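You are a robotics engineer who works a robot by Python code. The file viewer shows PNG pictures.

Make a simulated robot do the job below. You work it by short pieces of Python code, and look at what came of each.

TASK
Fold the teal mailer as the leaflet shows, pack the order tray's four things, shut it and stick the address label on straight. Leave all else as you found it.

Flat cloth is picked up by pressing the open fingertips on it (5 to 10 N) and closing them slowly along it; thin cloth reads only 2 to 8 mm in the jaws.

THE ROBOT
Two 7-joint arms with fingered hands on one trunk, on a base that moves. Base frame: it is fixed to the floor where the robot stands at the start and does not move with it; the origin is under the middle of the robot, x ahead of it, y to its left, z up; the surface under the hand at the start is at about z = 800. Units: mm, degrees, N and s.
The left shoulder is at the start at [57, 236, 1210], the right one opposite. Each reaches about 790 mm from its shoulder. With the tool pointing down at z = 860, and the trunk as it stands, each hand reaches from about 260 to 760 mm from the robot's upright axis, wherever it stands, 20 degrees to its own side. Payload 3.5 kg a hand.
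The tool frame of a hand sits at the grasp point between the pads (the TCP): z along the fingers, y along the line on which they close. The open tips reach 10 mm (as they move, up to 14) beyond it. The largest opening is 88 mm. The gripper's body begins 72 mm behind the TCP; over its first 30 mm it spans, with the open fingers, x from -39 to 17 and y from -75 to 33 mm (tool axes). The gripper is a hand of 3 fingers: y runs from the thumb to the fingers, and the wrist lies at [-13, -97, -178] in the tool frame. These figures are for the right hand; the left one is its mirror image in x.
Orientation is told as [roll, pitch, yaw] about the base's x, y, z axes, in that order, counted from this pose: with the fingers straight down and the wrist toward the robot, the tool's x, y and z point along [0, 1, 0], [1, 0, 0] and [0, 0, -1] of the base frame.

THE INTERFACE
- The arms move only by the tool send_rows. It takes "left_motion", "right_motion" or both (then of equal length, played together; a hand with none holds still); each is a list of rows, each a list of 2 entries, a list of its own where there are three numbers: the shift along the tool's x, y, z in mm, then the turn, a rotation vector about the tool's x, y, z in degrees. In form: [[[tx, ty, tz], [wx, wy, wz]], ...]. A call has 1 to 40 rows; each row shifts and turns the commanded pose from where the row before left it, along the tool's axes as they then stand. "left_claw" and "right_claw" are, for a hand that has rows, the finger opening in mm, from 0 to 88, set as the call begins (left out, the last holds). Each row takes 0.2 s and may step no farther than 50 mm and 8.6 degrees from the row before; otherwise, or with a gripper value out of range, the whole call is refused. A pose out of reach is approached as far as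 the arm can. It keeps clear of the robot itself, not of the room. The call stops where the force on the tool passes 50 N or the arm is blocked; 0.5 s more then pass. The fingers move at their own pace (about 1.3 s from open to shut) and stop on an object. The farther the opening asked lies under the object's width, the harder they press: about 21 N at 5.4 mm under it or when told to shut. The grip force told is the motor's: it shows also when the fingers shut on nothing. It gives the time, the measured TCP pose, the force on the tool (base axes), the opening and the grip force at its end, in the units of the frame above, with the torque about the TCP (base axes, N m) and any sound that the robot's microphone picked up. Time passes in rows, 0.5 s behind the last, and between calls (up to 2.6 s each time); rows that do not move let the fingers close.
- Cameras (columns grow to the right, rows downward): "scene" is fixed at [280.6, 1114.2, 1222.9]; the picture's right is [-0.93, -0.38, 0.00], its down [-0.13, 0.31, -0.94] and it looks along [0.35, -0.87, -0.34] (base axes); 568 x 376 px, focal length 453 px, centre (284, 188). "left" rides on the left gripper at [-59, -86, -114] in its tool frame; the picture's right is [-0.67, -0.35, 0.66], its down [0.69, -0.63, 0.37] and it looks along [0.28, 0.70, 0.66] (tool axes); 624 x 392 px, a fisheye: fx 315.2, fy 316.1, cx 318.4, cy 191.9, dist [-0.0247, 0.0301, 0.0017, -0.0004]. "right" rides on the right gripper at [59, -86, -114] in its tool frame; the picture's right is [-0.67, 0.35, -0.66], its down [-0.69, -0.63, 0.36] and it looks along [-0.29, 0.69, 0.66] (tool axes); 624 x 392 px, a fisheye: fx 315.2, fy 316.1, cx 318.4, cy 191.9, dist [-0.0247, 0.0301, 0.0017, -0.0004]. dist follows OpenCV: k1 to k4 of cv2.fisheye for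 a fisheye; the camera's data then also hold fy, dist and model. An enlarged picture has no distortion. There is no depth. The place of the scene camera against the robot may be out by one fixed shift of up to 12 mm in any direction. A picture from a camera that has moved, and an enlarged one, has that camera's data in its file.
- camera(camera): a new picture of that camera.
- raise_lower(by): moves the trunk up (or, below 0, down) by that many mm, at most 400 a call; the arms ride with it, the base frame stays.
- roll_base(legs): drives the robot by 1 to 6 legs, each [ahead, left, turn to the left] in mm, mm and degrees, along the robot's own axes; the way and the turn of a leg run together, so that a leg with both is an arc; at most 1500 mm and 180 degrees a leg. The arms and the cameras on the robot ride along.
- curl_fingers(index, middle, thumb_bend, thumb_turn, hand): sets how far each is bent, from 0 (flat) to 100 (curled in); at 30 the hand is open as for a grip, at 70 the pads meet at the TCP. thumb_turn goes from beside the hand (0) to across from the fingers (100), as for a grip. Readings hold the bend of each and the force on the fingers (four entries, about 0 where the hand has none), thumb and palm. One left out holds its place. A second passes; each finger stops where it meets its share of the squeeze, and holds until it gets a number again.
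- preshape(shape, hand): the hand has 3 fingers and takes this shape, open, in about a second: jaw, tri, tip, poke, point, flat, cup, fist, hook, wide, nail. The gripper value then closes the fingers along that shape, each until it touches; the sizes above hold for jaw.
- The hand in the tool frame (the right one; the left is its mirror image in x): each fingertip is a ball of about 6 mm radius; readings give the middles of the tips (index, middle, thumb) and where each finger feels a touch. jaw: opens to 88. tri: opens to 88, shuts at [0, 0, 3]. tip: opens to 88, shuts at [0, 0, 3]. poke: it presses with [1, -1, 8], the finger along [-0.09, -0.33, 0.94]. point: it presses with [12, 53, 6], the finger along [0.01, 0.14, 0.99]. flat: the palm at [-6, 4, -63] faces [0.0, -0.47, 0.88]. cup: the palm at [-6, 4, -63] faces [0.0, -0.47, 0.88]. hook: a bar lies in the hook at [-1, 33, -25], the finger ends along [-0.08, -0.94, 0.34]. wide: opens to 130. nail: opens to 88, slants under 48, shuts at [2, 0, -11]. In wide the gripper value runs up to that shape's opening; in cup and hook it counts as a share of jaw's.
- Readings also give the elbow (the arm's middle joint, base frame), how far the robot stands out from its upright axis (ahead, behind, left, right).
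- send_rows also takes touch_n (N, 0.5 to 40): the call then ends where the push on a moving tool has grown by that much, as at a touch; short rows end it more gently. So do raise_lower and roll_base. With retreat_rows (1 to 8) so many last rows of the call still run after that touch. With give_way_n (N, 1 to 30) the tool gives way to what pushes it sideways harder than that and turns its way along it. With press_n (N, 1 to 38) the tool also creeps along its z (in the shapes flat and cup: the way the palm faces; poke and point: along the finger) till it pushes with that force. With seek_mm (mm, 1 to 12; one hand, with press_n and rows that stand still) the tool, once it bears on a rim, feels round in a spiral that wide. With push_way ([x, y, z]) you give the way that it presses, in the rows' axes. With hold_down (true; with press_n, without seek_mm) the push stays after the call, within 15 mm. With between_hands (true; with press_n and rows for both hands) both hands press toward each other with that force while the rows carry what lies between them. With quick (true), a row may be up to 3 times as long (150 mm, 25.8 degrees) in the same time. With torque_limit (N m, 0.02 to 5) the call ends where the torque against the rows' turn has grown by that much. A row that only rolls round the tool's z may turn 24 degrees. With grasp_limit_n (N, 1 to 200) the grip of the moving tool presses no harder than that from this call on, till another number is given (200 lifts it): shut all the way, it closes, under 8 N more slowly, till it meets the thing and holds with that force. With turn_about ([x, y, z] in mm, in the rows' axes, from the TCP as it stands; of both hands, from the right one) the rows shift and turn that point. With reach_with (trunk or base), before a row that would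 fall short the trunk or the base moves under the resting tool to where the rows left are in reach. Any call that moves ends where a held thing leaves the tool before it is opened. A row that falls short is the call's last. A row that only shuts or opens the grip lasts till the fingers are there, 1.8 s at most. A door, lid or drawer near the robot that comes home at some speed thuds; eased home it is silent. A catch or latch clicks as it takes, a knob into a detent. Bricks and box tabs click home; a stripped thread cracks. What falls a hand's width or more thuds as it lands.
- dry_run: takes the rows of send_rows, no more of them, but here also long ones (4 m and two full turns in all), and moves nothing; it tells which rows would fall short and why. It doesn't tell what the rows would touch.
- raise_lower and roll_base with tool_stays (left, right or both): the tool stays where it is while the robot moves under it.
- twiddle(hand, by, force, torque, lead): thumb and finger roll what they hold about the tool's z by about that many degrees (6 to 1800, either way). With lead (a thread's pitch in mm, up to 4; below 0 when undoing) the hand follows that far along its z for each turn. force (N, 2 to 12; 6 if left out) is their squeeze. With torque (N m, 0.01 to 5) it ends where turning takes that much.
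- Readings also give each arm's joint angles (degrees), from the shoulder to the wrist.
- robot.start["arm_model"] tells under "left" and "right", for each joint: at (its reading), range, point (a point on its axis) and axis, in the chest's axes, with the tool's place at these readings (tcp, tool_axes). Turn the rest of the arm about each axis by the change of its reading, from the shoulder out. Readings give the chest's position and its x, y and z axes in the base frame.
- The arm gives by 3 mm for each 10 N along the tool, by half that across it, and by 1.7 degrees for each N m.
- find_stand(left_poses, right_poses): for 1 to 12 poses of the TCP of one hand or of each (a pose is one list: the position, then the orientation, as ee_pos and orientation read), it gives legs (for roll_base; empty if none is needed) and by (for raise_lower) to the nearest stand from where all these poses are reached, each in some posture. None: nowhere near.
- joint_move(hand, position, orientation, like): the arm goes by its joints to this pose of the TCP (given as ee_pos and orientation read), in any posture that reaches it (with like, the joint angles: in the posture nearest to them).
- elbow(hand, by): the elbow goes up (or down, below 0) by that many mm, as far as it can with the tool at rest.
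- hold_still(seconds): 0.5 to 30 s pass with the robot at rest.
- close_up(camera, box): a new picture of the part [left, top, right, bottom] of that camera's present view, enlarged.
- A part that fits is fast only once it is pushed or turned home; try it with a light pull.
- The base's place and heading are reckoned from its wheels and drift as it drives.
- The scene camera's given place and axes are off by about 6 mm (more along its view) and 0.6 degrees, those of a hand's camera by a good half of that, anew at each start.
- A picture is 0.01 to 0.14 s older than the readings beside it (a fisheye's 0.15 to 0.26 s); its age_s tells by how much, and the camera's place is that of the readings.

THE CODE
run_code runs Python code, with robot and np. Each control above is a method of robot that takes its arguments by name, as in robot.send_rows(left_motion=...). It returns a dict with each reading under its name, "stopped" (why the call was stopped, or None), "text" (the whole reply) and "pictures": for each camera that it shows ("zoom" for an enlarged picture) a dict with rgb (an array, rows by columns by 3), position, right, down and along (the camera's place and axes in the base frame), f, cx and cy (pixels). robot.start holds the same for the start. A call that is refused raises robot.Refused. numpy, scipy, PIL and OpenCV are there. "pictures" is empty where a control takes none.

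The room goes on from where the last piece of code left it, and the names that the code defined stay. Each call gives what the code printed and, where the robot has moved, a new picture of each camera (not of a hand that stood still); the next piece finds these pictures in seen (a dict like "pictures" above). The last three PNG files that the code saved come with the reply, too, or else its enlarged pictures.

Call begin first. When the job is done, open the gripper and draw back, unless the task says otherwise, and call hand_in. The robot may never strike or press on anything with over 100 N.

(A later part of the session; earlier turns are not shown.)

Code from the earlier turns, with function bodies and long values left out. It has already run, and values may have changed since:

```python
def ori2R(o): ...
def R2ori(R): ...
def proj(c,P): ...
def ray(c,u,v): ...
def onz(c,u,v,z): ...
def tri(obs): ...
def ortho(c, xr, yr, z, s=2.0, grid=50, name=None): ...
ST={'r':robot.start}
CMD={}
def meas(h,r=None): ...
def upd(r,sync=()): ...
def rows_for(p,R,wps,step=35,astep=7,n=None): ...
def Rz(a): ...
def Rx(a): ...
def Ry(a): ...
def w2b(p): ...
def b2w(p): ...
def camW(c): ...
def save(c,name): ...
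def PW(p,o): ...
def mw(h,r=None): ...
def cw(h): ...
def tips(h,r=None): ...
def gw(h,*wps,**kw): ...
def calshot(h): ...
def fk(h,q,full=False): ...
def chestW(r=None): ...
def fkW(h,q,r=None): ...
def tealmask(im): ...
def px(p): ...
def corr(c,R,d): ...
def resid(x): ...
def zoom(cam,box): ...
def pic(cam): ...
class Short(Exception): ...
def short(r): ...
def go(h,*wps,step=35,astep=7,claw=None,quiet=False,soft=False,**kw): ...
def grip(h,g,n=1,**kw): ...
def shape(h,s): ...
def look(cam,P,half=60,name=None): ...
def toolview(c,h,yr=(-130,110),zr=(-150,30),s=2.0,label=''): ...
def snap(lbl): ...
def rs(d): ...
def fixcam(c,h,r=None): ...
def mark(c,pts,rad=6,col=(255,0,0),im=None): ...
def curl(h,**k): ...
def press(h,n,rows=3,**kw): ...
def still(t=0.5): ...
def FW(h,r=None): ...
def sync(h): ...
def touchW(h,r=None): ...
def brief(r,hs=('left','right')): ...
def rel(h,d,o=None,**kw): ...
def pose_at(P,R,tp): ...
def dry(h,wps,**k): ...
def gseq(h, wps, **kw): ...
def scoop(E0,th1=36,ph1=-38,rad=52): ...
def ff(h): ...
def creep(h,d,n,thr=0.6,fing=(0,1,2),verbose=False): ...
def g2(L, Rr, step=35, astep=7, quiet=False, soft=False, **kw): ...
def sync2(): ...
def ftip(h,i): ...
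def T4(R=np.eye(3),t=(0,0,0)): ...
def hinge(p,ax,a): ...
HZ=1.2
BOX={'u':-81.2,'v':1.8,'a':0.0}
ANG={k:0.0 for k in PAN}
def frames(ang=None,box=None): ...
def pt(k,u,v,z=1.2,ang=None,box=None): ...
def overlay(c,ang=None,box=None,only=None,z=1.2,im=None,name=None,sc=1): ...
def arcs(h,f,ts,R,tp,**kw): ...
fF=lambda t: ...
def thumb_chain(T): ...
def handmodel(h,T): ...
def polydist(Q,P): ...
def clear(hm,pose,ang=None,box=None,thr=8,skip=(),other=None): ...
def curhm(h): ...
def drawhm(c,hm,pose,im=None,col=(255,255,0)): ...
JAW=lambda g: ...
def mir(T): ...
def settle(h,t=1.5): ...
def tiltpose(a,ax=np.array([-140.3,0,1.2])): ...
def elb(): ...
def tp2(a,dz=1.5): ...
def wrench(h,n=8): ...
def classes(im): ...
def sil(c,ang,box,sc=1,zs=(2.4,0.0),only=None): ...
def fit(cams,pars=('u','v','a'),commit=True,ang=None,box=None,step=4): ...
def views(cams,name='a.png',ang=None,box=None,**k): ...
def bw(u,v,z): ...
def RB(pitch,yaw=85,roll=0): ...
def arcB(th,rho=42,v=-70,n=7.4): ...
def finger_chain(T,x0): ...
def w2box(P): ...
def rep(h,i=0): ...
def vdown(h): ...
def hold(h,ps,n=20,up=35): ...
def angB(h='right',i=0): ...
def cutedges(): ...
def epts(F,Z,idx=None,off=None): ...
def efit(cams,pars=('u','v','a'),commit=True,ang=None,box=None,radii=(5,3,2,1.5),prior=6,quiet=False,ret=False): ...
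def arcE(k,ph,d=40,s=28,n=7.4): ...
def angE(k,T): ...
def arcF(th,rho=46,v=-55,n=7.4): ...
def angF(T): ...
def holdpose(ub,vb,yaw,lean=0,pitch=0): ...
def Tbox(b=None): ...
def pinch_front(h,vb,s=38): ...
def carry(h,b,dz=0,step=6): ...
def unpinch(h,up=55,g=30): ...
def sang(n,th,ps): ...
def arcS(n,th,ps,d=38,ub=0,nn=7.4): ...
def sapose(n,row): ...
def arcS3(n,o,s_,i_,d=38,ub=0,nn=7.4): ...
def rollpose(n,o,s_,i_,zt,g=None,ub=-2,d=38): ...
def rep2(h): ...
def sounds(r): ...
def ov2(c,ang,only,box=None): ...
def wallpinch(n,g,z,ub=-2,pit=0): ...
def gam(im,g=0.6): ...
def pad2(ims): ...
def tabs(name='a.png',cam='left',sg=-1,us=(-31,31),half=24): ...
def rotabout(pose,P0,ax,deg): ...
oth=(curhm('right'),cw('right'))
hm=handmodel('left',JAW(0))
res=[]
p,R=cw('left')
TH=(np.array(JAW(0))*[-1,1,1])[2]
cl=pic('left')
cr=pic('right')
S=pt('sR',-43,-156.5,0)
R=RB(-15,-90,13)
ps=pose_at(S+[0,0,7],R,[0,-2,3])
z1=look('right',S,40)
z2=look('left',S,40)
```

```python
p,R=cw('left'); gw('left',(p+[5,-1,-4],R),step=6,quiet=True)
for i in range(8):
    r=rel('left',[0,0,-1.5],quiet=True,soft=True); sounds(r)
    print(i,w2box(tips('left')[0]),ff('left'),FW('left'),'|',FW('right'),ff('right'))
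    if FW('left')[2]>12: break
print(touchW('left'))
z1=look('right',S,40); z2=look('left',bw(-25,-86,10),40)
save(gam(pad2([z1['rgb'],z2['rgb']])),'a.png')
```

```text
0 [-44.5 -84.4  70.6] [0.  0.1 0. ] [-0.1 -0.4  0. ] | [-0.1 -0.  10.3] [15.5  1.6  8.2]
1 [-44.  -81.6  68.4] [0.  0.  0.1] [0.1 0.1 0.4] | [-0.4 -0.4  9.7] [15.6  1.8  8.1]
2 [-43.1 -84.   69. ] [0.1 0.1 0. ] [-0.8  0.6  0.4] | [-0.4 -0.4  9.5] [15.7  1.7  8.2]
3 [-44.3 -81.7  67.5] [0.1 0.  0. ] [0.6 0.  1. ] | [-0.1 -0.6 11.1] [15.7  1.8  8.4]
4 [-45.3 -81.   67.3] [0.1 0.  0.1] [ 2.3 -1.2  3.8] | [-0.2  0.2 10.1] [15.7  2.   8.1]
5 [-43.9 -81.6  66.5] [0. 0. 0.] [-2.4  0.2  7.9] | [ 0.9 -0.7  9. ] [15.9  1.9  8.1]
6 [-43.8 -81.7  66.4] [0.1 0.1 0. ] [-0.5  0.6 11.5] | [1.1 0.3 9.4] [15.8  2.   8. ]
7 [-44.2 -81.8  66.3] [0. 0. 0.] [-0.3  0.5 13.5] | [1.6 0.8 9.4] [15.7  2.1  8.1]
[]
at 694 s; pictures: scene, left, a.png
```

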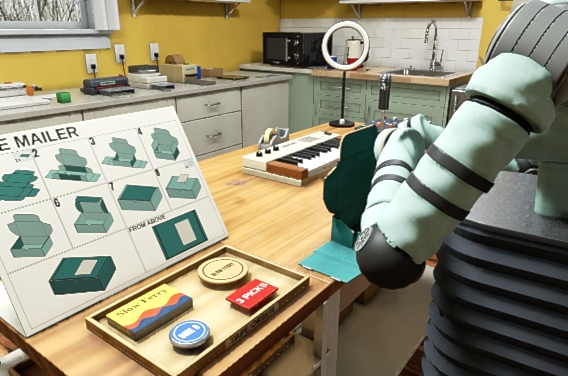

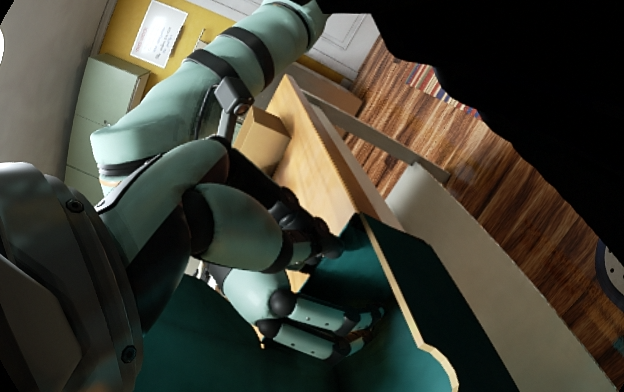

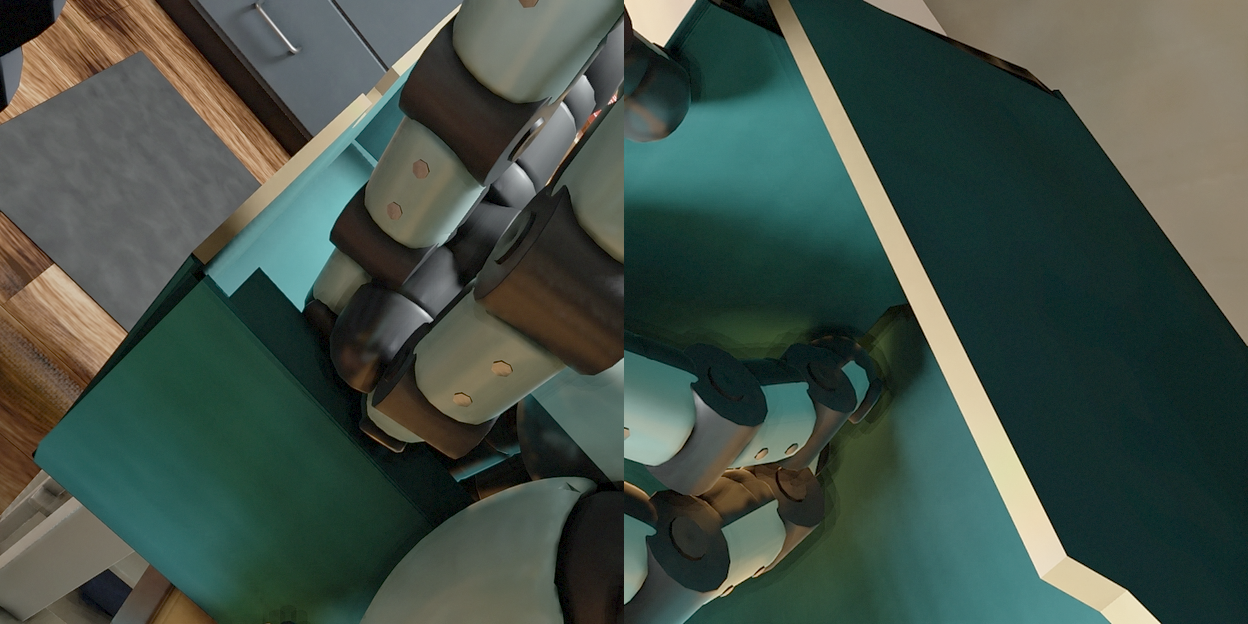

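```python
za=look('left',bw(-18,-86,3),16)
for i in range(5):
    r=rel('left',[0,0,-1.2],quiet=True,soft=True); sounds(r)
    print(i,w2box(tips('left')[0]),ff('left'),FW('left'),'|',FW('right'),ff('right'))
    if FW('left')[2]>24: break
zb=look('left',bw(-18,-86,3),16)
save(gam(pad2([za['rgb'],zb['rgb']]),0.5),'a.png')
z1=look('right',S,40); save(gam(z1['rgb']),'b.png')
print(r['text'])
```

```text
0 [-45.  -81.6  66.4] [ 0.  18.5  0. ] [-0.7  0.3 14.6] | [1.6 0.6 9. ] [14.3  2.9  8. ]
1 [-45.9 -82.4  65.8] [ 0.  19.9  0. ] [-1.6 -0.3 17.5] | [ 2.  -0.1 10.4] [13.7  3.8  8.1]
2 [-45.9 -82.1  65.6] [ 0.  21.4  0.1] [-1.8 -0.9 19.1] | [2.4 0.  9.4] [14.2  3.9  7.8]
3 [-46.2 -82.1  65.5] [ 8.8 23.6  0.1] [-2.7 -0.6 23.2] | [3.1 0.9 9.3] [13.7  4.6  7.9]
4 [-46.3 -82.4  65.3] [ 9.3 24.6  0.1] [-2.6  1.1 24.9] | [ 3.  -0.5  9.7] [14.1  4.3  8.2]
time: 696.4
left_ee_pos: [353.7, 129.5, 868.4]
left_orientation: [13.8, -15.5, -110.4]
left_force: [-2.3, 1.7, 24.9]
left_torque: [-0.15, -0.1, -0.03]
left_finger_gap: 0.2
left_gripper_force: 5.1
left_shape: jaw
left_bend: [72.0, 70.0, 70.0, 100.0]
left_finger forces: [9.3, 24.6, 0.0, 0.1, 0.1, 0.0]
left_fingertips: [[-5.1, -4.7, 0.7], [9.6, 4.6, 4.5], [2.1, 5.5, 0.5]]
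left_touch: [[-2.4, -0.8, 0.7], [6.7, 3.9, 7.7], -]
left_joint angles: [26.0, 24.6, -55.7, 123.1, 61.5, -66.6, -10.4]
left_elbow: [341.0, 548.1, 937.0]
right_ee_pos: [388.7, 111.5, 811.8]
right_orientation: [-0.3, -0.1, 73.1]
right_force: [2.8, -1.2, 9.7]
right_still pressing with: 10
right_torque: [0.12, -0.02, -0.05]
right_finger_gap: 11.2
right_gripper_force: 10.2
right_shape: jaw
right_bend: [67.0, 66.0, 67.0, 100.0]
right_finger forces: [14.1, 4.3, 0.0, 0.1, 8.2, 0.0]
right_fingertips: [[4.7, 10.4, 2.8], [-9.0, 13.0, 1.4], [-0.5, -5.8, 1.3]]
right_touch: [[6.5, 10.1, 5.8], [-9.8, 9.3, 6.3], [0.0, -2.9, 0.9]]
right_joint angles: [8.4, 22.3, -25.7, 119.6, 80.7, -101.3, -12.5]
right_elbow: [119.0, -98.1, 915.1]
left joints allow a turn about the tool's z of: [170.0, -50.0]
trunk travel left (down, up): [-275.0, 180.0]
robot x, y, heading: [105.9, 257.8, -11.9]
stands out: [362.0, 249.0, 400.0, 411.0]
chest position: [101.4, 258.4, 1198.5]
chest axes: [[0.975, -0.2047, -0.0864], [0.2054, 0.9787, -0.0004], [0.0846, -0.0173, 0.9963]]
at 697 s; pictures: scene, a.png, b.png
```

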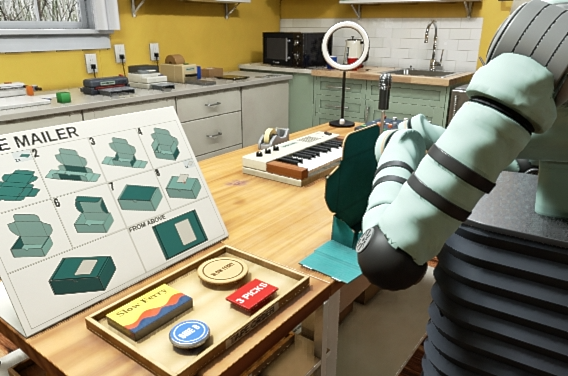

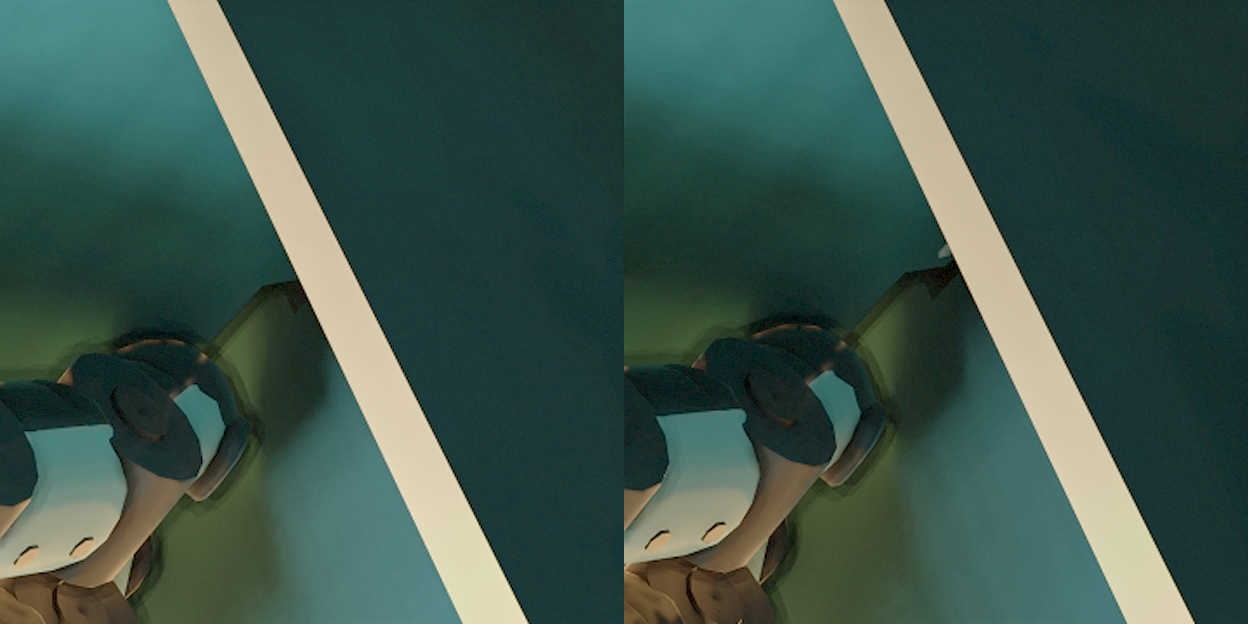

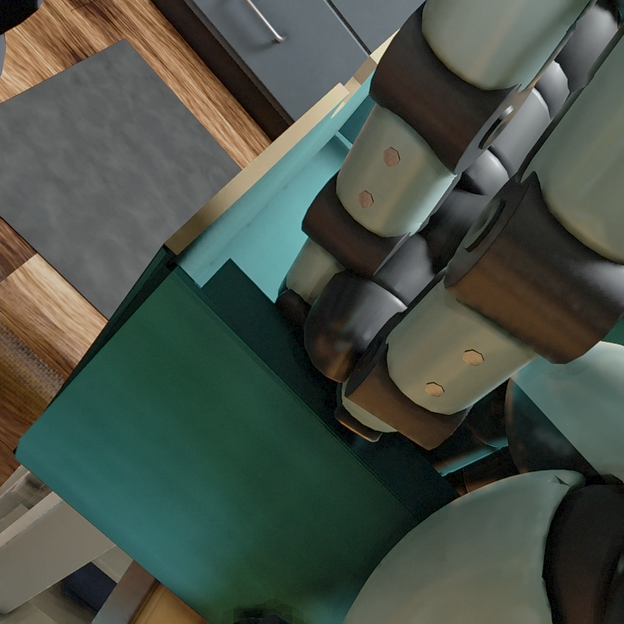

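```python
print([w2box(t) for t in tips('left')],[w2box(np.array(t)) for t in touchW('left')])
sync('left'); rel('left',[0,0,9],soft=True,step=5,quiet=True); sync('left')
r=press('right',20,rows=6,hold_down=True,push_way=vdown('right')); rep2('right')
print([w2box(t) for t in tips('left')])
cl=pic('left'); cr=pic('right'); 
efit([cl,cr],pars=('u','v','a','B','F','lid','oR','sR','iR'),commit=True)
S=pt('sR',-31,-157.5,0); print(w2box(S))
```

```text
Traceback (most recent call last):
  File "code113", line 1, in <module>
    print([w2box(t) for t in tips('left')],[w2box(np.array(t)) for t in touchW('left')])
                                            ~~~~~^^^^^^^^^^^^^
  File "code59", line 2, in w2box
    def w2box(P): F=frames()['base']; return (np.asarray(P)-F[:3,3])@F[:3,:3]
                                              ~~~~~~~~~~~~~^~~~~~~~
TypeError: unsupported operand type(s) for -: 'NoneType' and 'float'
at 697 s; pictures: none, as the robot has not moved
```

```python
def tb(h): return np.array([w2box(t) for t in tips(h)])
def tcb(h): return [None if t is None else w2box(np.array(t)) for t in touchW(h)]
print(tb('left'),tcb('left'))
sync('left'); rel('left',[0,0,9],soft=True,step=5,quiet=True); sync('left')
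r=press('right',20,rows=6,hold_down=True,push_way=vdown('right')); rep2('right')
cl=pic('left'); cr=pic('right'); 
efit([cl,cr],pars=('u','v','a','B','F','lid','oR','sR','iR'),commit=True)
print(tb('left'))
S=pt('sR',-31,-157.5,0); print(w2box(S))
```

```text
[[-46.3 -82.4  65.3]
 [-31.6 -92.4  67.6]
 [-39.9 -92.2  69.9]] [array([-43.8, -86.2,  67. ]), array([-33.7, -92.6,  63.8]), None]
t=699.6 r: p=[-158.7  -85.4   11. ] o=[-0.1 -0.6 85.9] F=[ 0.4  0.3 18.5] gap=11.3 ff=[23.7, 2.7, 0.1, 0.0, 9.2, 0.0] touch=[[-165.8, -75.0, 4.3], [-149.8, -78.1, 6.3], [-159.1, -87.0, 8.9]]
  tips(box) [ -7.9 -83.2   9.2] [ -1.9 -98.6   9.6] gap 11.3 ff [23.7  2.7  9.2] F [ 0.4  0.3 18.5]
efit {'u': '-152.4~0.2', 'v': '7.9~0.2', 'a': '-2.8~0.1', 'B': '88.7~0.4', 'F': '87.7~0.3', 'lid': '2.9~0.6', 'oR': '91.8~0.5', 'sR': '88.0~4.3', 'iR': '100.0~4.6'} n 102 med 0.44
[[-43.8 -80.9  65.9]
 [-29.4 -91.2  68.1]
 [-37.6 -90.8  70.3]]
[-31.  -84.7  61.4]
at 700 s; pictures: scene
```

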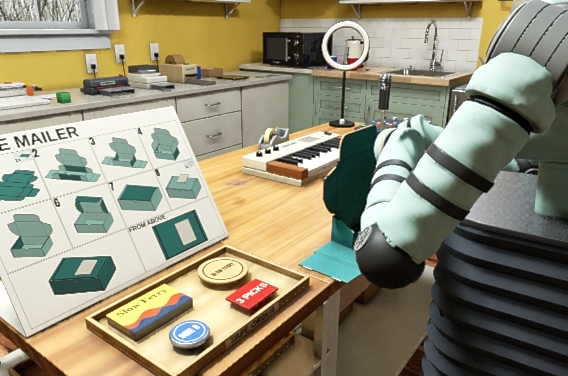

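```python
sync('left'); rel('left',[0,0,8],soft=True,step=5,quiet=True); still(0.6); sync('left')
print(tb('left'),FW('left'))
S=pt('sR',-31,-157.5,0); d=S-tips('left')[1]; print(d)
rel('left',[0,d[1],0],quiet=True); print(tb('left'))
for i in range(14):
    r=rel('left',[0,0,-1.5],quiet=True,soft=True); sounds(r)
    print(i,tb('left')[1],ff('left'),FW('left'),'|',FW('right'),ff('right'))
    if FW('left')[2]>20: break
print(tb('left'),tcb('left'))
zb=look('left',bw(-18,-86,3),16); z1=look('right',S,40)
save(gam(pad2([zb['rgb'],z1['rgb']]),0.5),'a.png')
```

```text
[[-43.4 -81.8  69.8]
 [-30.  -88.3  72.5]
 [-38.  -86.7  74.8]] [ 0.3 -0.1 -0.1]
[ -0.8   3.6 -11.1]
[[-42.4 -79.3  70. ]
 [-28.8 -85.4  73.1]
 [-36.1 -82.9  73.7]]
0 [-30.3 -85.5  72.5] [0. 0. 0.] [-0.7  0.5  0.8] | [-0.6  0.2 19.4] [23.2  2.5  9.4]
1 [-28.7 -85.5  71.2] [0. 0. 0.] [ 0.3  0.2 -0.1] | [-0.6  1.  19.3] [23.2  2.5  9.4]
2 [-28.  -85.3  68.4] [0. 0. 0.] [0.4 0.2 0.5] | [ 0.1  1.3 18.8] [23.4  2.4  9.4]
3 [-28.5 -84.   68.2] [0. 0. 0.] [0.9 0.3 2.8] | [-0.4  1.9 19. ] [23.3  2.4  9.4]
4 [-29.  -86.2  68.7] [0.  0.1 0. ] [-0.5  1.5  3.9] | [-0.8  0.2 19.6] [22.9  2.5  9.6]
5 [-28.7 -83.4  68.6] [ 0.  12.1  0. ] [-1.7  2.2  5.6] | [ 0.3  0.5 20.2] [22.9  2.5  9.7]
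6 [-27.6 -82.7  67.3] [0.  0.  0.1] [0.7 2.1 8.5] | [-0.9 -0.6 19.8] [23.2  2.9  9.6]
7 [-27.9 -83.3  65.9] [0. 0. 0.] [-0.9  2.6  7.5] | [-0.2  0.4 19. ] [23.   3.   9.6]
8 [-28.2 -83.3  65.7] [ 0.1 18.9  0. ] [-1.5  3.4 10.7] | [ 0.4  0.4 18.5] [23.1  2.8  9.6]
9 [-29.  -83.3  64.5] [ 0.  20.6  0. ] [ 0.4  2.8 11.9] | [ 1.1 -0.4 18.5] [23.5  2.9  9.6]
10 [-29.2 -80.7  62.4] [0.1 0.1 0.1] [-1.4  4.3  9.2] | [-1.1 -0.6 19.2] [22.9  3.3  9.9]
11 [-29.8 -79.   62. ] [0.  0.  0.1] [-0.2  5.  11. ] | [ 0.4 -1.  18.8] [22.9  3.3  9.7]
12 [-28.4 -79.5  59.6] [ 0. 24.  0.] [ 0.2  4.8 11.9] | [-0.5 -0.7 20.6] [24.4  3.6 10.1]
13 [-30.3 -78.9  58.8] [ 0.  23.2  0. ] [ 1.   5.5 12.4] | [ 0.1 -1.1 21.7] [23.8  3.7 10.1]
[[-43.5 -78.7  55.4]
 [-30.3 -78.9  58.8]
 [-38.  -80.3  58.3]] [None, array([-31.4, -84.3,  59.4]), None]
at 714 s; pictures: scene, left, a.png
```

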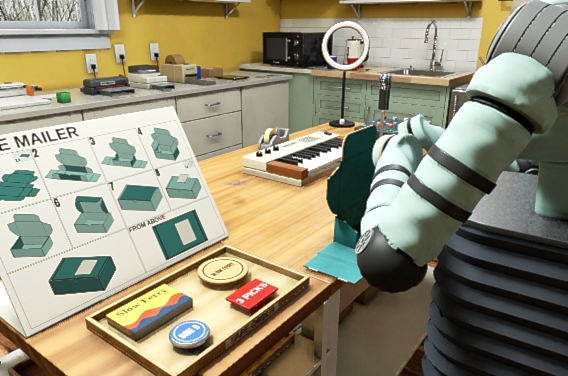

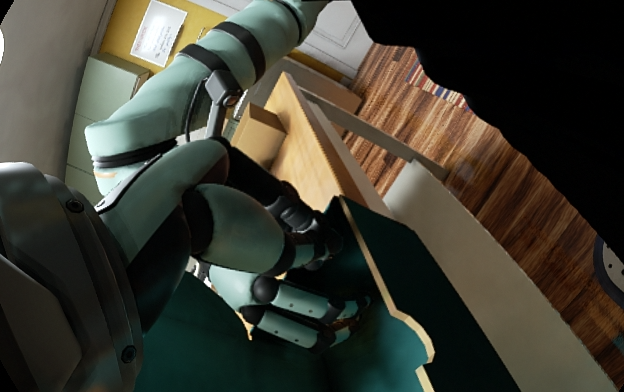

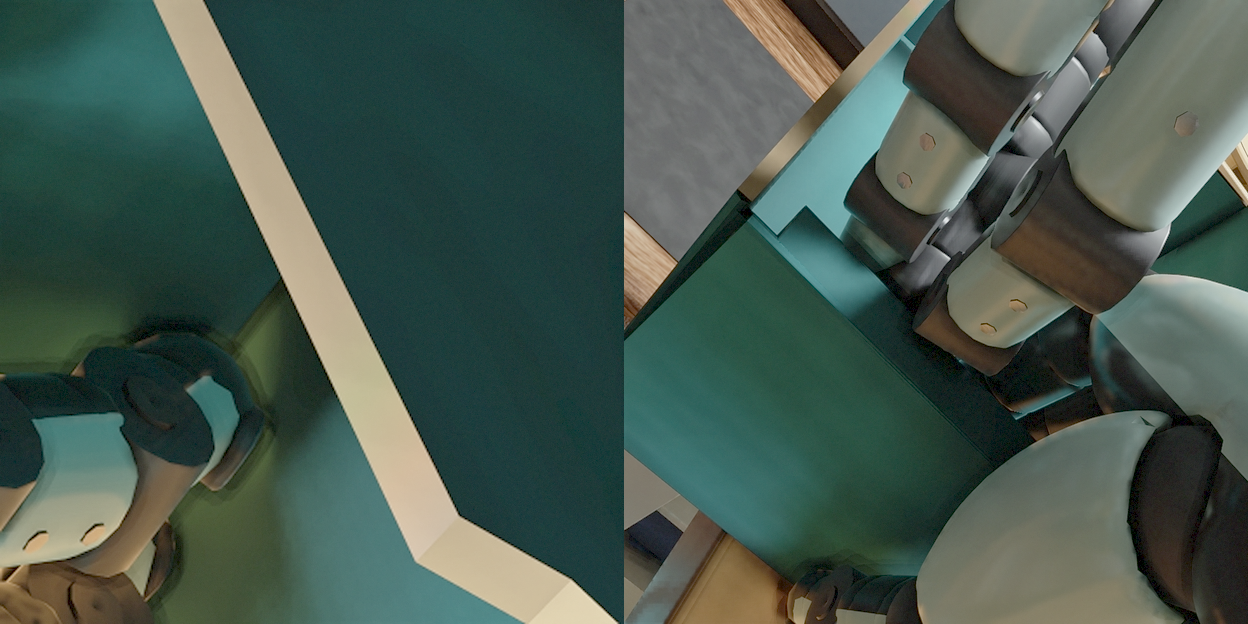

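```python
sync('left'); rel('left',[0,6,32],soft=True,step=10,quiet=True); still(0.5); sync('left')
V1=pose_at(bw(15,20,75),RB(0,-90),[0,0,3])
gw('left',(cw('left')[0]+[0,50,5],cw('left')[1]),V1,claw=60)
zs=tabs('a.png')
z=look('left',bw(0,-88,30),75); save(gam(z['rgb']),'b.png')
rep2('right')
```

```text
t=718.3 l: p=[-134.6   28.2   78.7] o=[  0.    0.2 -92.5] F=[ 0.  -0.1 -1.2] gap=59.7 ff=[0.0, 0.0, 0.0, 0.0, 0.0, 0.0]
  tips(box) [ -7.5 -82.2   7.7] [ -0.8 -98.7   8.8] gap 11.0 ff [22.4  3.4  9.3] F [-1.5  0.5 19.5]
at 718 s; pictures: scene, left, a.png, b.png
```

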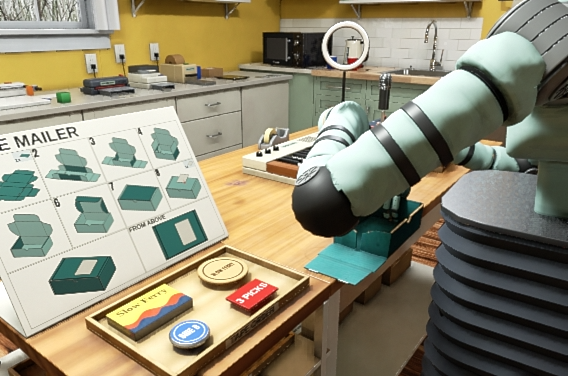

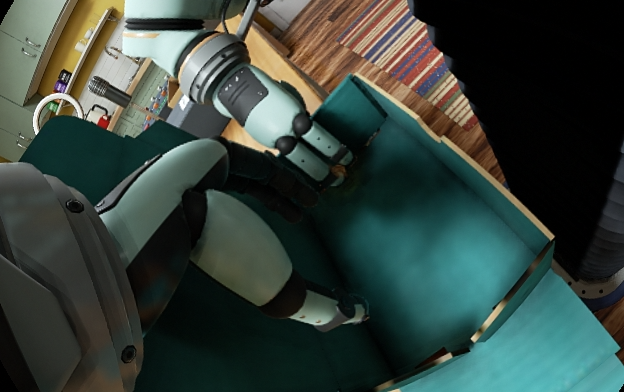

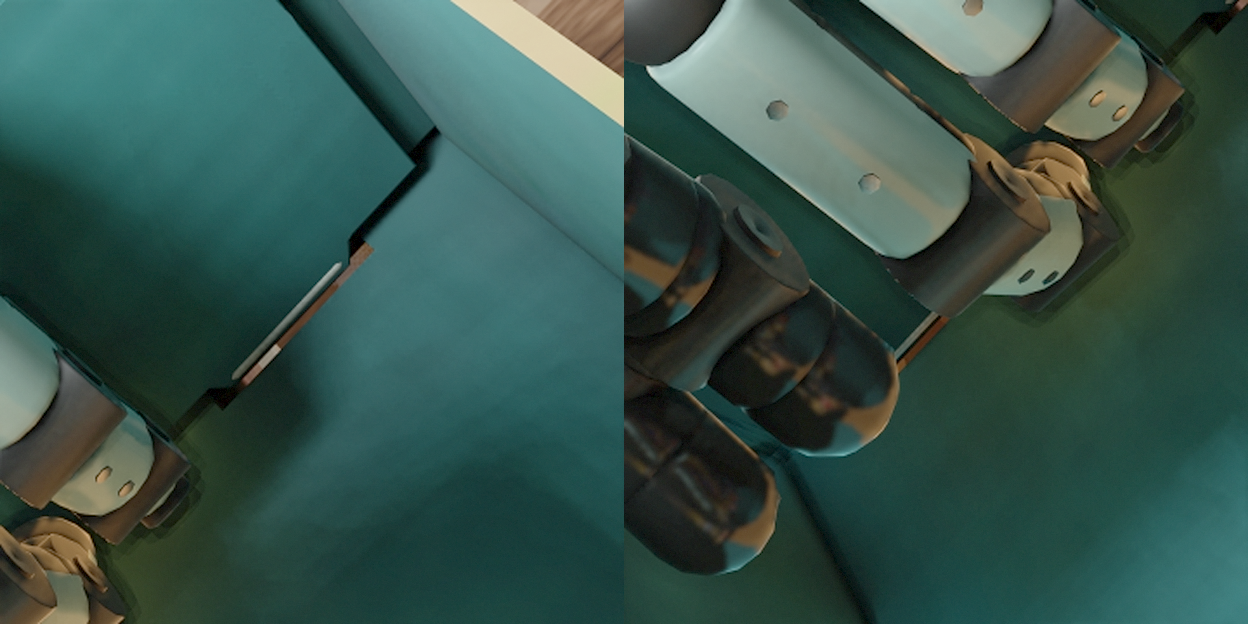

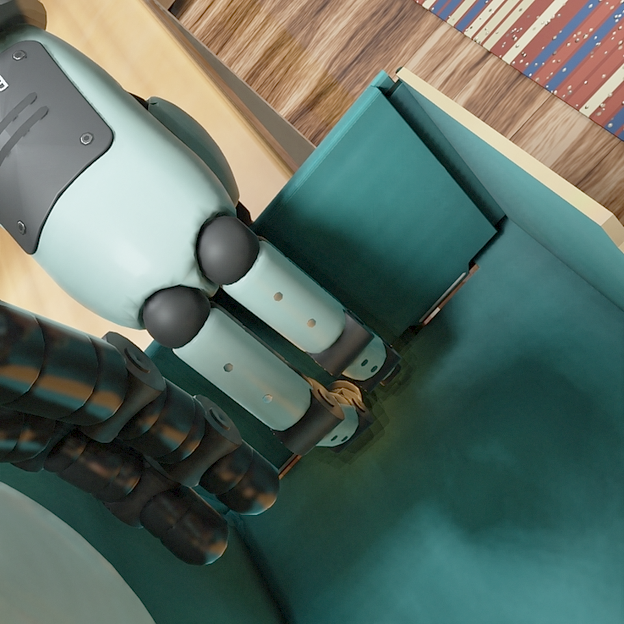

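```python
Z=[]
for P,pit in ((bw(15,0,100),15),(bw(15,40,45),-20),(bw(15,20,75),0)):
    V=pose_at(P,RB(pit,-90),[0,0,3]); c=clear(handmodel('left',JAW(60)),V,thr=12,other=(curhm('right'),cw('right'))); print(c)
    if c and min(c.values())<5: continue
    gw('left',V,quiet=True); still(0.5)
    Z.append(look('left',bw(-40,-86,3),20))
save(gam(pad2([z['rgb'] for z in Z[:2]]),0.5),'a.png'); save(gam(Z[-1]['rgb'],0.5),'b.png')
print([w2box(z['position']) for z in Z])
```

```text
{'wrist-tuck': -1.4, 'palm-tuck': 6.0, 'midtip-other': 10.6, 'mid-other': 10.6}
{'thumb-beL': 5.4, 'thumbtip-beL': 5.4, 'wrist-dL': -3.8, 'palm-dL': 8.1}
{'wrist-lid': 11.2, 'palm-lid': 11.6, 'wrist-tuck': -6.7, 'palm-tuck': 6.8}
Traceback (most recent call last):
  File "code117", line 7, in <module>
    save(gam(pad2([z['rgb'] for z in Z[:2]]),0.5),'a.png'); save(gam(Z[-1]['rgb'],0.5),'b.png')
             ~~~~^^^^^^^^^^^^^^^^^^^^^^^^^^^
  File "code99", line 5, in pad2
    H=max(i.shape[0] for i in ims); return np.hstack([np.pad(i,((0,H-i.shape[0]),(0,0),(0,0))) for i in ims])
ValueError: max() iterable argument is empty
at 718 s; pictures: none, as the robot has not moved
```

```python
Z=[look('left',bw(-40,-86,3),20)]
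for P,pit,roll in ((bw(5,10,100),12,12),(bw(5,25,50),-18,8)):
    V=pose_at(P,RB(pit,-90,roll),[0,0,3]); c=clear(handmodel('left',JAW(60)),V,thr=12,other=(curhm('right'),cw('right'))); print(c)
    if c and min(c.values())<5: continue
    gw('left',V,quiet=True); still(0.5)
    Z.append(look('left',bw(-40,-86,3),20))
save(gam(pad2([z['rgb'] for z in Z[:2]]),0.5),'a.png'); save(gam(Z[-1]['rgb'],0.5),'b.png')
print([w2box(z['position']) for z in Z])
```

```text
{}
{}
[array([-46.6, 110.9, 194.2]), array([-82.9,  73.3, 218.7]), array([-69.4, 146.5, 123.5])]
at 722 s; pictures: scene, left, a.png, b.png
```

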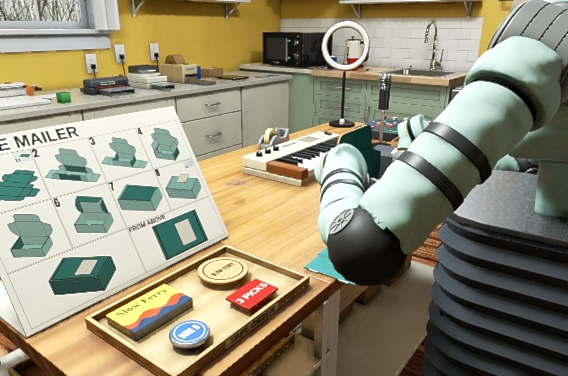

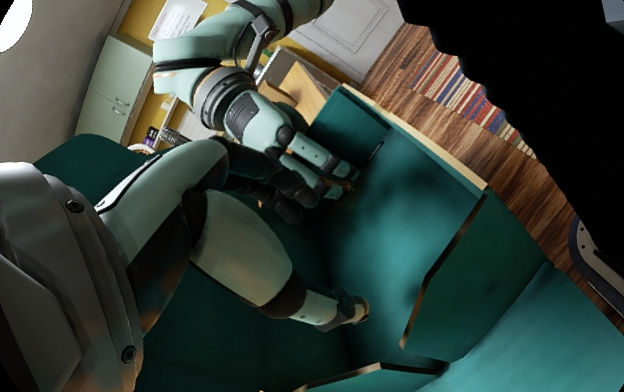

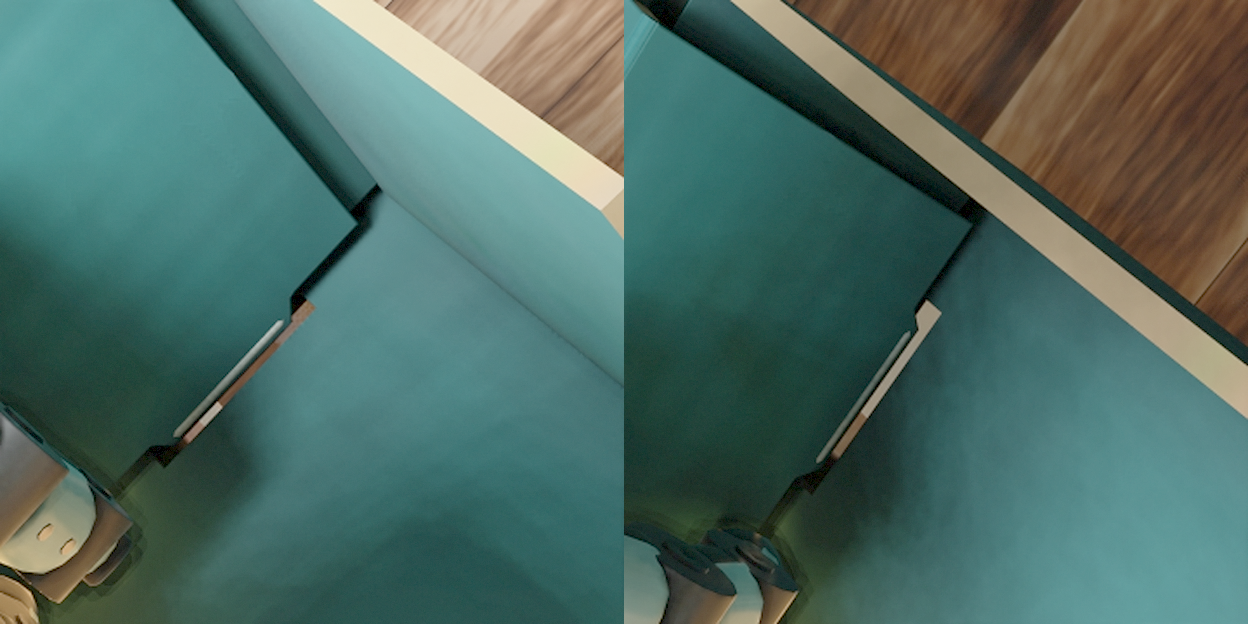

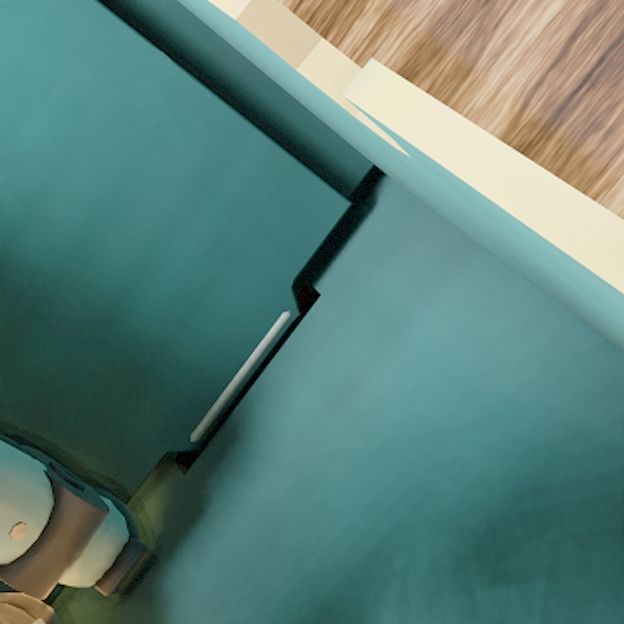

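```python
slot=[(314,308),(317,314),(320,294)]; tabc=[(291,318),(293,331),(299,313)]; root=[(290,298),(290,314),(292,287)]; corner=[(357,222),(348,223),(352,203)]
P0,e=tri([(z,*p) for z,p in zip(Z,slot)]); print(w2box(P0),e)
def reltri(Z,ref,pts,P0):
    A=np.zeros((3,3)); b=np.zeros(3)
    for z,r_,p in zip(Z,ref,pts):
        d0=ray(z,*r_); D=np.linalg.norm(P0-z['position']); o=P0-d0*D; d=ray(z,*p); M=np.eye(3)-np.outer(d,d); A+=M; b+=M@o
    P=np.linalg.solve(A,b); return w2box(P)-w2box(P0)
for n,p in (('tab',tabc),('root',root),('corner',corner)): print(n,reltri(Z,slot,p,P0))
```

```text
[-42.  -85.6   4. ] [np.float64(0.5), np.float64(0.6), np.float64(1.0)]
tab [ 2.9 -1.1  0.2]
root [ 1.2 -0.8  2.9]
corner [-9.7 -2.   2.7]
at 722 s; pictures: none, as the robot has not moved
```

```python
KNOWN=set(robot.start.keys())
def upd(r,sync=()):
    if 'left_ee_pos' in r: ST['r']=r
    for h in sync: CMD[h]=meas(h)
    for k in r:
        if k not in KNOWN and not any(w in k for w in('joints allow','mean force','_touch','still pressing','stopped in row')): print('  !!',k,':',r[k])
    return r
r=press('right',2,rows=10,push_way=vdown('right')); rep2('right')
sync('right'); rel('right',[0,0,3],soft=True,quiet=True); rep2('right')
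za=look('left',bw(-40,-86,3),20)
r=grip('right',20,n=5); rep2('right')
zb=look('left',bw(-40,-86,3),20)
save(gam(pad2([za['rgb'],zb['rgb']]),0.5),'a.png')
```

```text
t=723.8 r: p=[-157.4  -86.1   12.1] o=[-0.2  0.1 85.9] F=[-0.5  0.6  3.9] gap=10.9 ff=[6.2, 3.3, 0.1, 0.0, 6.8, 0.0] touch=[[-161.9, -78.1, 7.6], [-148.0, -78.8, 8.2], [-157.0, -87.1, 10.2]]
  tips(box) [ -5.6 -83.5  10.5] [   0.4 -100.     9.9] gap 10.9 ff [6.2 3.3 6.8] F [-0.5  0.6  3.9]
  tips(box) [ -6.9 -83.9  13.6] [  -0.9 -100.3   13.1] gap 9.8 ff [4.6 2.6 7.1] F [-0.1 -1.4  0.1]
  tips(box) [ -5.8 -81.7  12.5] [  -0.8 -107.6   13.7] gap 15.7 ff [0.6 0.  0.4] F [-0.1  0.1 -0.3]
at 727 s; pictures: scene, right, a.png
```

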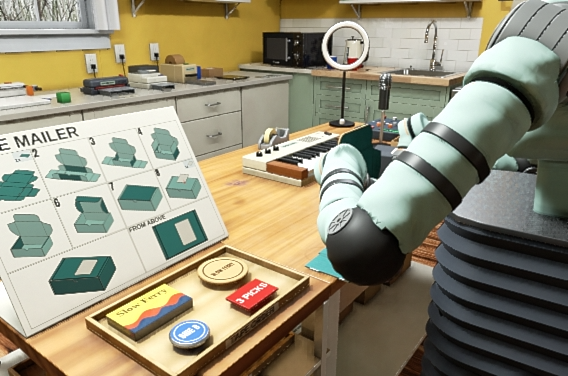

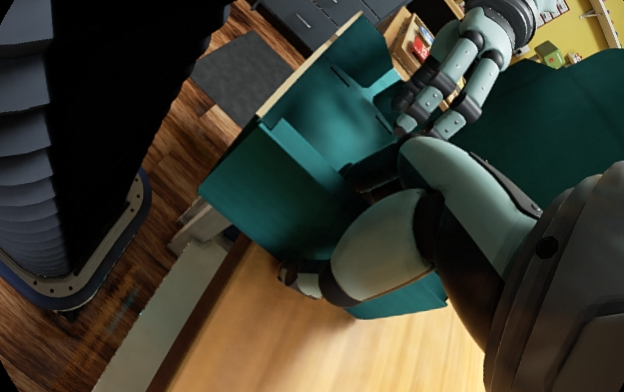

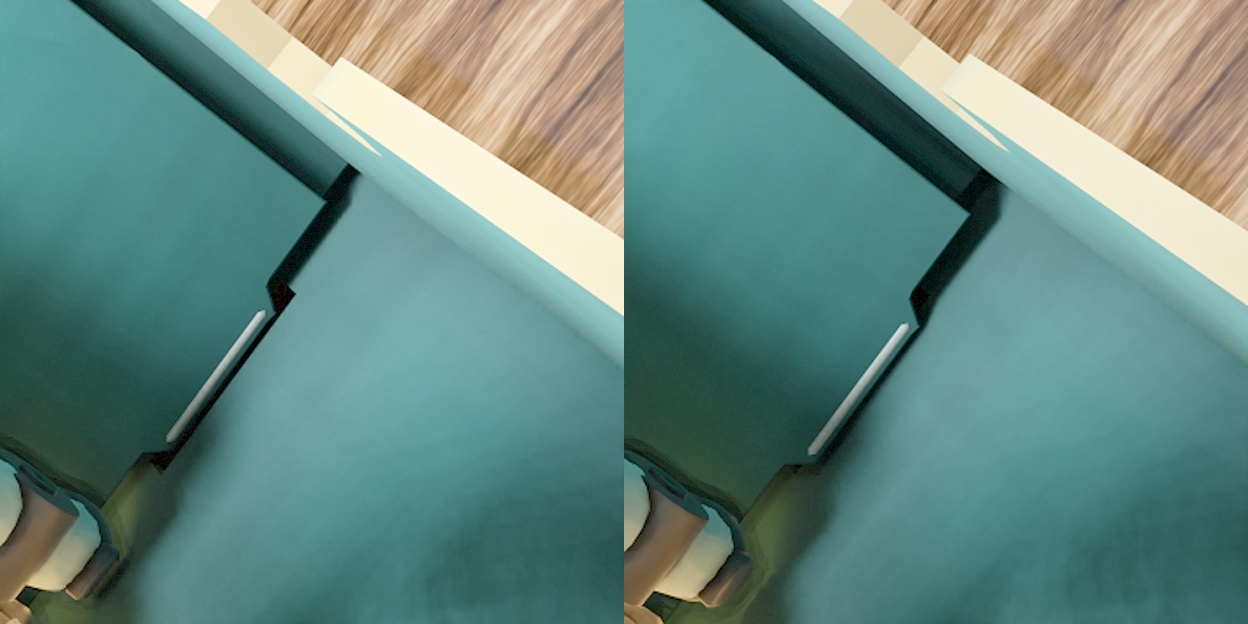

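```python
zr=look('right',bw(-56,-88,58),12); zl=look('left',bw(-56,-88,58),14)
save(gam(pad2([zr['rgb'],zl['rgb']]),0.5),'a.png')
print(w2box(zr['position']),w2box(zl['position']),HZ)
```

```text
[ -60.9 -176.   132.1] [-68.  145.9 122.9] 1.2
at 727 s; pictures: a.png
```

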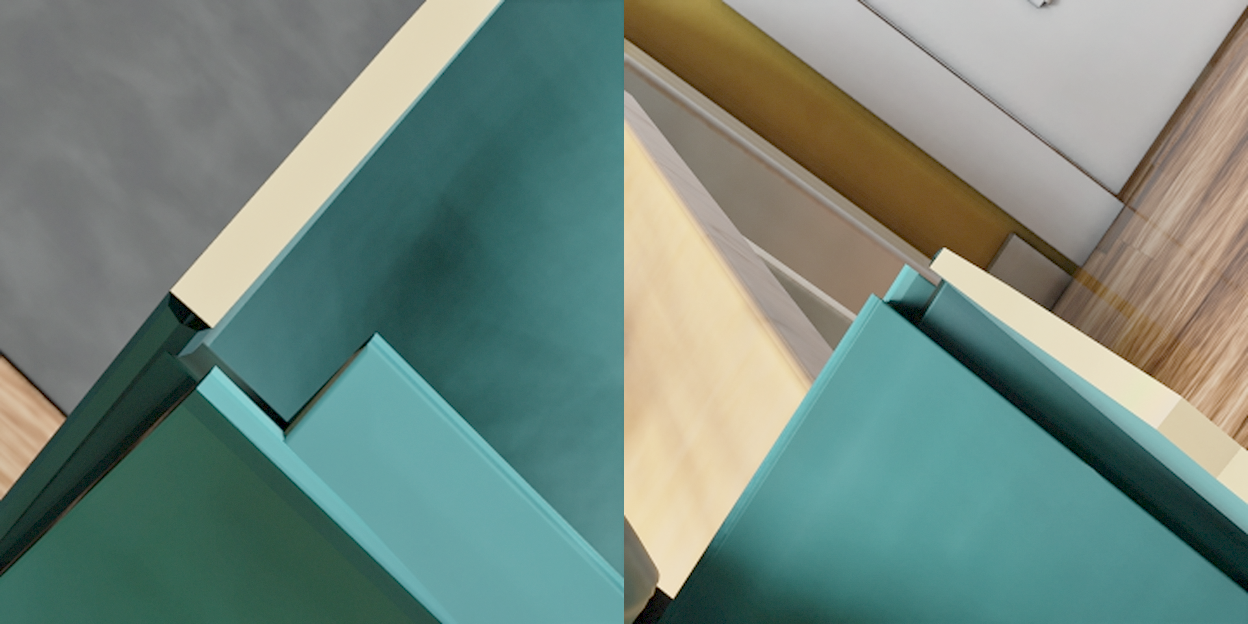

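```python
A,e=tri([(zr,376,333),(zl,251,294)]); print('strip inner top',w2box(A),e)
Bq,e=tri([(zr,216,366),(zl,282,265)]); print('outer wall top inner',w2box(Bq),e)
C,e=tri([(zr,171,292),(zl,320,248)]); print('front top outer',w2box(C),e)
D,e=tri([(zr,216,345),(zl,318,281)]); print('ear root top',w2box(D),e)
print(w2box(A)-w2box(Bq))
def onplane(c,uv,P0,n):
    d=ray(c,*uv); t=((P0-c['position'])@n)/(d@n); return c['position']+t*d
print('strip outer top', w2box(onz(zr,285,437,Bq[2])))
print('outer wall top outer', w2box(onz(zr,196,388,Bq[2])))
```

```text
strip inner top [-54.5 -92.1  63.4] [np.float64(0.1), np.float64(0.1)]
outer wall top inner [-58.3 -98.4  60.8] [np.float64(0.3), np.float64(0.3)]
front top outer [-61.8 -95.4  59.3] [np.float64(0.2), np.float64(0.2)]
ear root top [-59.  -94.2  57.9] [np.float64(0.0), np.float64(0.0)]
[3.8 6.3 2.6]
strip outer top [-54.4 -98.4  60.8]
outer wall top outer [ -58.5 -100.3   60.8]
at 727 s; pictures: none, as the robot has not moved
```

```python
cl=pic('left'); cr=pic('right'); 
efit([cl,cr],pars=('u','v','a','B','F','lid','oR','sR','iR','feL','beL'),box={'v':3},ang={'oR':89,'sR':74,'iR':102},commit=True)
views([cl,cr],'a.png')
for ub,lean in ((10,0),(10,8),(10,14)):
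    ps=pose_at(bw(ub,38,9),RB(0,-88,lean),[0,0,3]); print(ub,lean,clear(handmodel('left',JAW(40)),ps,thr=14))
def leanpinch(n,ub,z,roll,pit=0,vb=89):
    sg=1 if n=='L' else -1
    return pose_at(bw(ub,sg*vb,z),RB(pit,-90*sg,roll),[0,0,2.8])
for roll in (25,32,40):
  for pit in (0,-8):
    ps=leanpinch('R',30,18,roll,pit); print(roll,pit,clear(handmodel('right',JAW(10)),ps,thr=9,skip=('idxtip','midtip','thumbtip')))
```

```text
efit {'u': '-151.8~0.2', 'v': '0.1~0.3', 'a': '-2.1~0.1', 'B': '90.6~0.7', 'F': '84.1~0.5', 'lid': '0.3~1.2', 'oR': '104.5~1.6', 'sR': '76.2~4.9', 'iR': '103.4~4.1', 'feL': '77.3~0.6', 'beL': '71.4~2.3'} n 120 med 0.6
10 0 {'idx-base': 11.9, 'midtip-base': 0.6, 'idxtip-base': 0.6, 'thumbtip-base': 1.6, 'mid-base': 8.6, 'wrist-lid': 3.8, 'palm-lid': 13.6, 'wrist-dL': -0.5, 'midtip-table': 3.0, 'idxtip-table': 3.0, 'thumbtip-table': 4.0, 'mid-table': 11.0}
10 8 {'idx-base': 12.2, 'midtip-base': -0.5, 'idxtip-base': 1.4, 'thumbtip-base': 1.5, 'mid-base': 7.9, 'midtip-table': 1.9, 'idxtip-table': 3.8, 'thumbtip-table': 3.9, 'mid-table': 10.3}
10 14 {'idx-base': 12.4, 'midtip-base': -1.4, 'idxtip-base': 2.0, 'thumbtip-base': 1.4, 'mid-base': 7.3, 'midtip-table': 1.0, 'idxtip-table': 4.4, 'thumbtip-table': 3.8, 'mid-table': 9.7}
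25 0 {'thumb-beR': 8.4, 'idx-beR': 7.5, 'idx-oR': 2.0, 'idx-sR': -3.4, 'mid-sR': 5.8, 'idx-iR': -4.3, 'mid-iR': 3.8}
25 -8 {'idx-beR': 5.5, 'idx-oR': -4.7, 'mid-oR': 6.0, 'idx-sR': -7.7, 'mid-sR': 0.5, 'idx-iR': -7.6, 'mid-iR': -0.1}
32 0 {'thumb-beR': 8.4, 'idx-beR': 7.5, 'idx-oR': 2.8, 'idx-sR': -2.4, 'palm-sR': 8.3, 'mid-sR': 5.3, 'idx-iR': -3.6, 'mid-iR': 3.7}
32 -8 {'idx-beR': 5.5, 'idx-oR': -4.0, 'mid-oR': 5.7, 'idx-sR': -6.9, 'mid-sR': 0.2, 'idx-iR': -7.6, 'mid-iR': -0.6}
40 0 {'thenar-feR': 8.0, 'thumb-beR': 8.4, 'idx-beR': 7.5, 'idx-oR': 3.7, 'palm-oR': 5.8, 'idx-sR': -1.2, 'palm-sR': 1.9, 'mid-sR': 5.0, 'idx-iR': -2.9, 'palm-iR': 2.8, 'mid-iR': 3.5}
40 -8 {'idx-beR': 5.5, 'idx-oR': -3.8, 'palm-oR': 3.5, 'mid-oR': 4.6, 'idx-sR': -7.2, 'palm-sR': 2.3, 'mid-sR': -0.9, 'idx-iR': -7.7, 'palm-iR': 3.7, 'mid-iR': -0.9}
at 727 s; pictures: a.png
```

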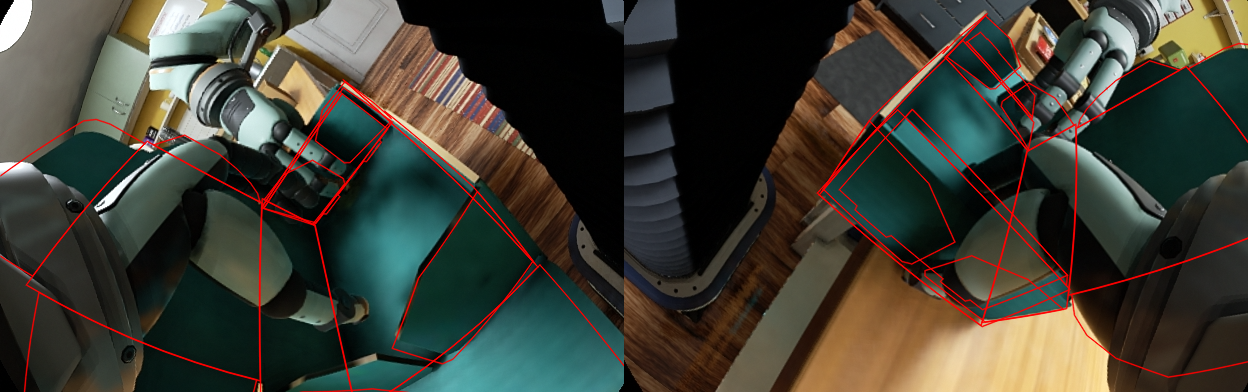

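```python
ANG.update({'oR':88,'sR':74,'iR':102,'feL':83,'beL':85,'F':86,'B':89,'lid':0}); BOX.update({'u':-150.5,'v':3,'a':-4})
V=pose_at(bw(0,45,85),RB(0,-90,10),[0,0,3]); print(clear(handmodel('left',JAW(60)),V,thr=12,other=(curhm('right'),cw('right'))))
gw('left',V,quiet=True); still(0.5)
cl2=pic('left'); cr=pic('right'); cs=pic('scene')
efit([cl,cl2,cr],pars=('u','v','a','B','F','lid','feL','beL'),commit=True,radii=(6,4,3,2,1.5))
efit([cl,cl2,cr],pars=('u','v','a','B','F','lid','feL','beL','oR'),commit=True,radii=(2,1.5),prior=3)
views([cl,cl2],'a.png'); views([cr,cs],'b.png')
```

```text
{}
efit {'u': '-151.9~0.2', 'v': '4.7~0.3', 'a': '-2.1~0.1', 'B': '86.7~0.4', 'F': '93.9~0.4', 'lid': '1.6~0.5', 'feL': '88.0~0.5', 'beL': '88.3~0.4'} n 208 med 0.65
efit {'u': '-152.6~0.1', 'v': '4.7~0.2', 'a': '-1.8~0.1', 'B': '86.5~0.4', 'F': '95.2~0.3', 'lid': '1.8~0.6', 'feL': '87.9~0.4', 'beL': '88.2~0.4', 'oR': '90.2~0.5'} n 237 med 0.58
at 730 s; pictures: scene, left, a.png, b.png
```

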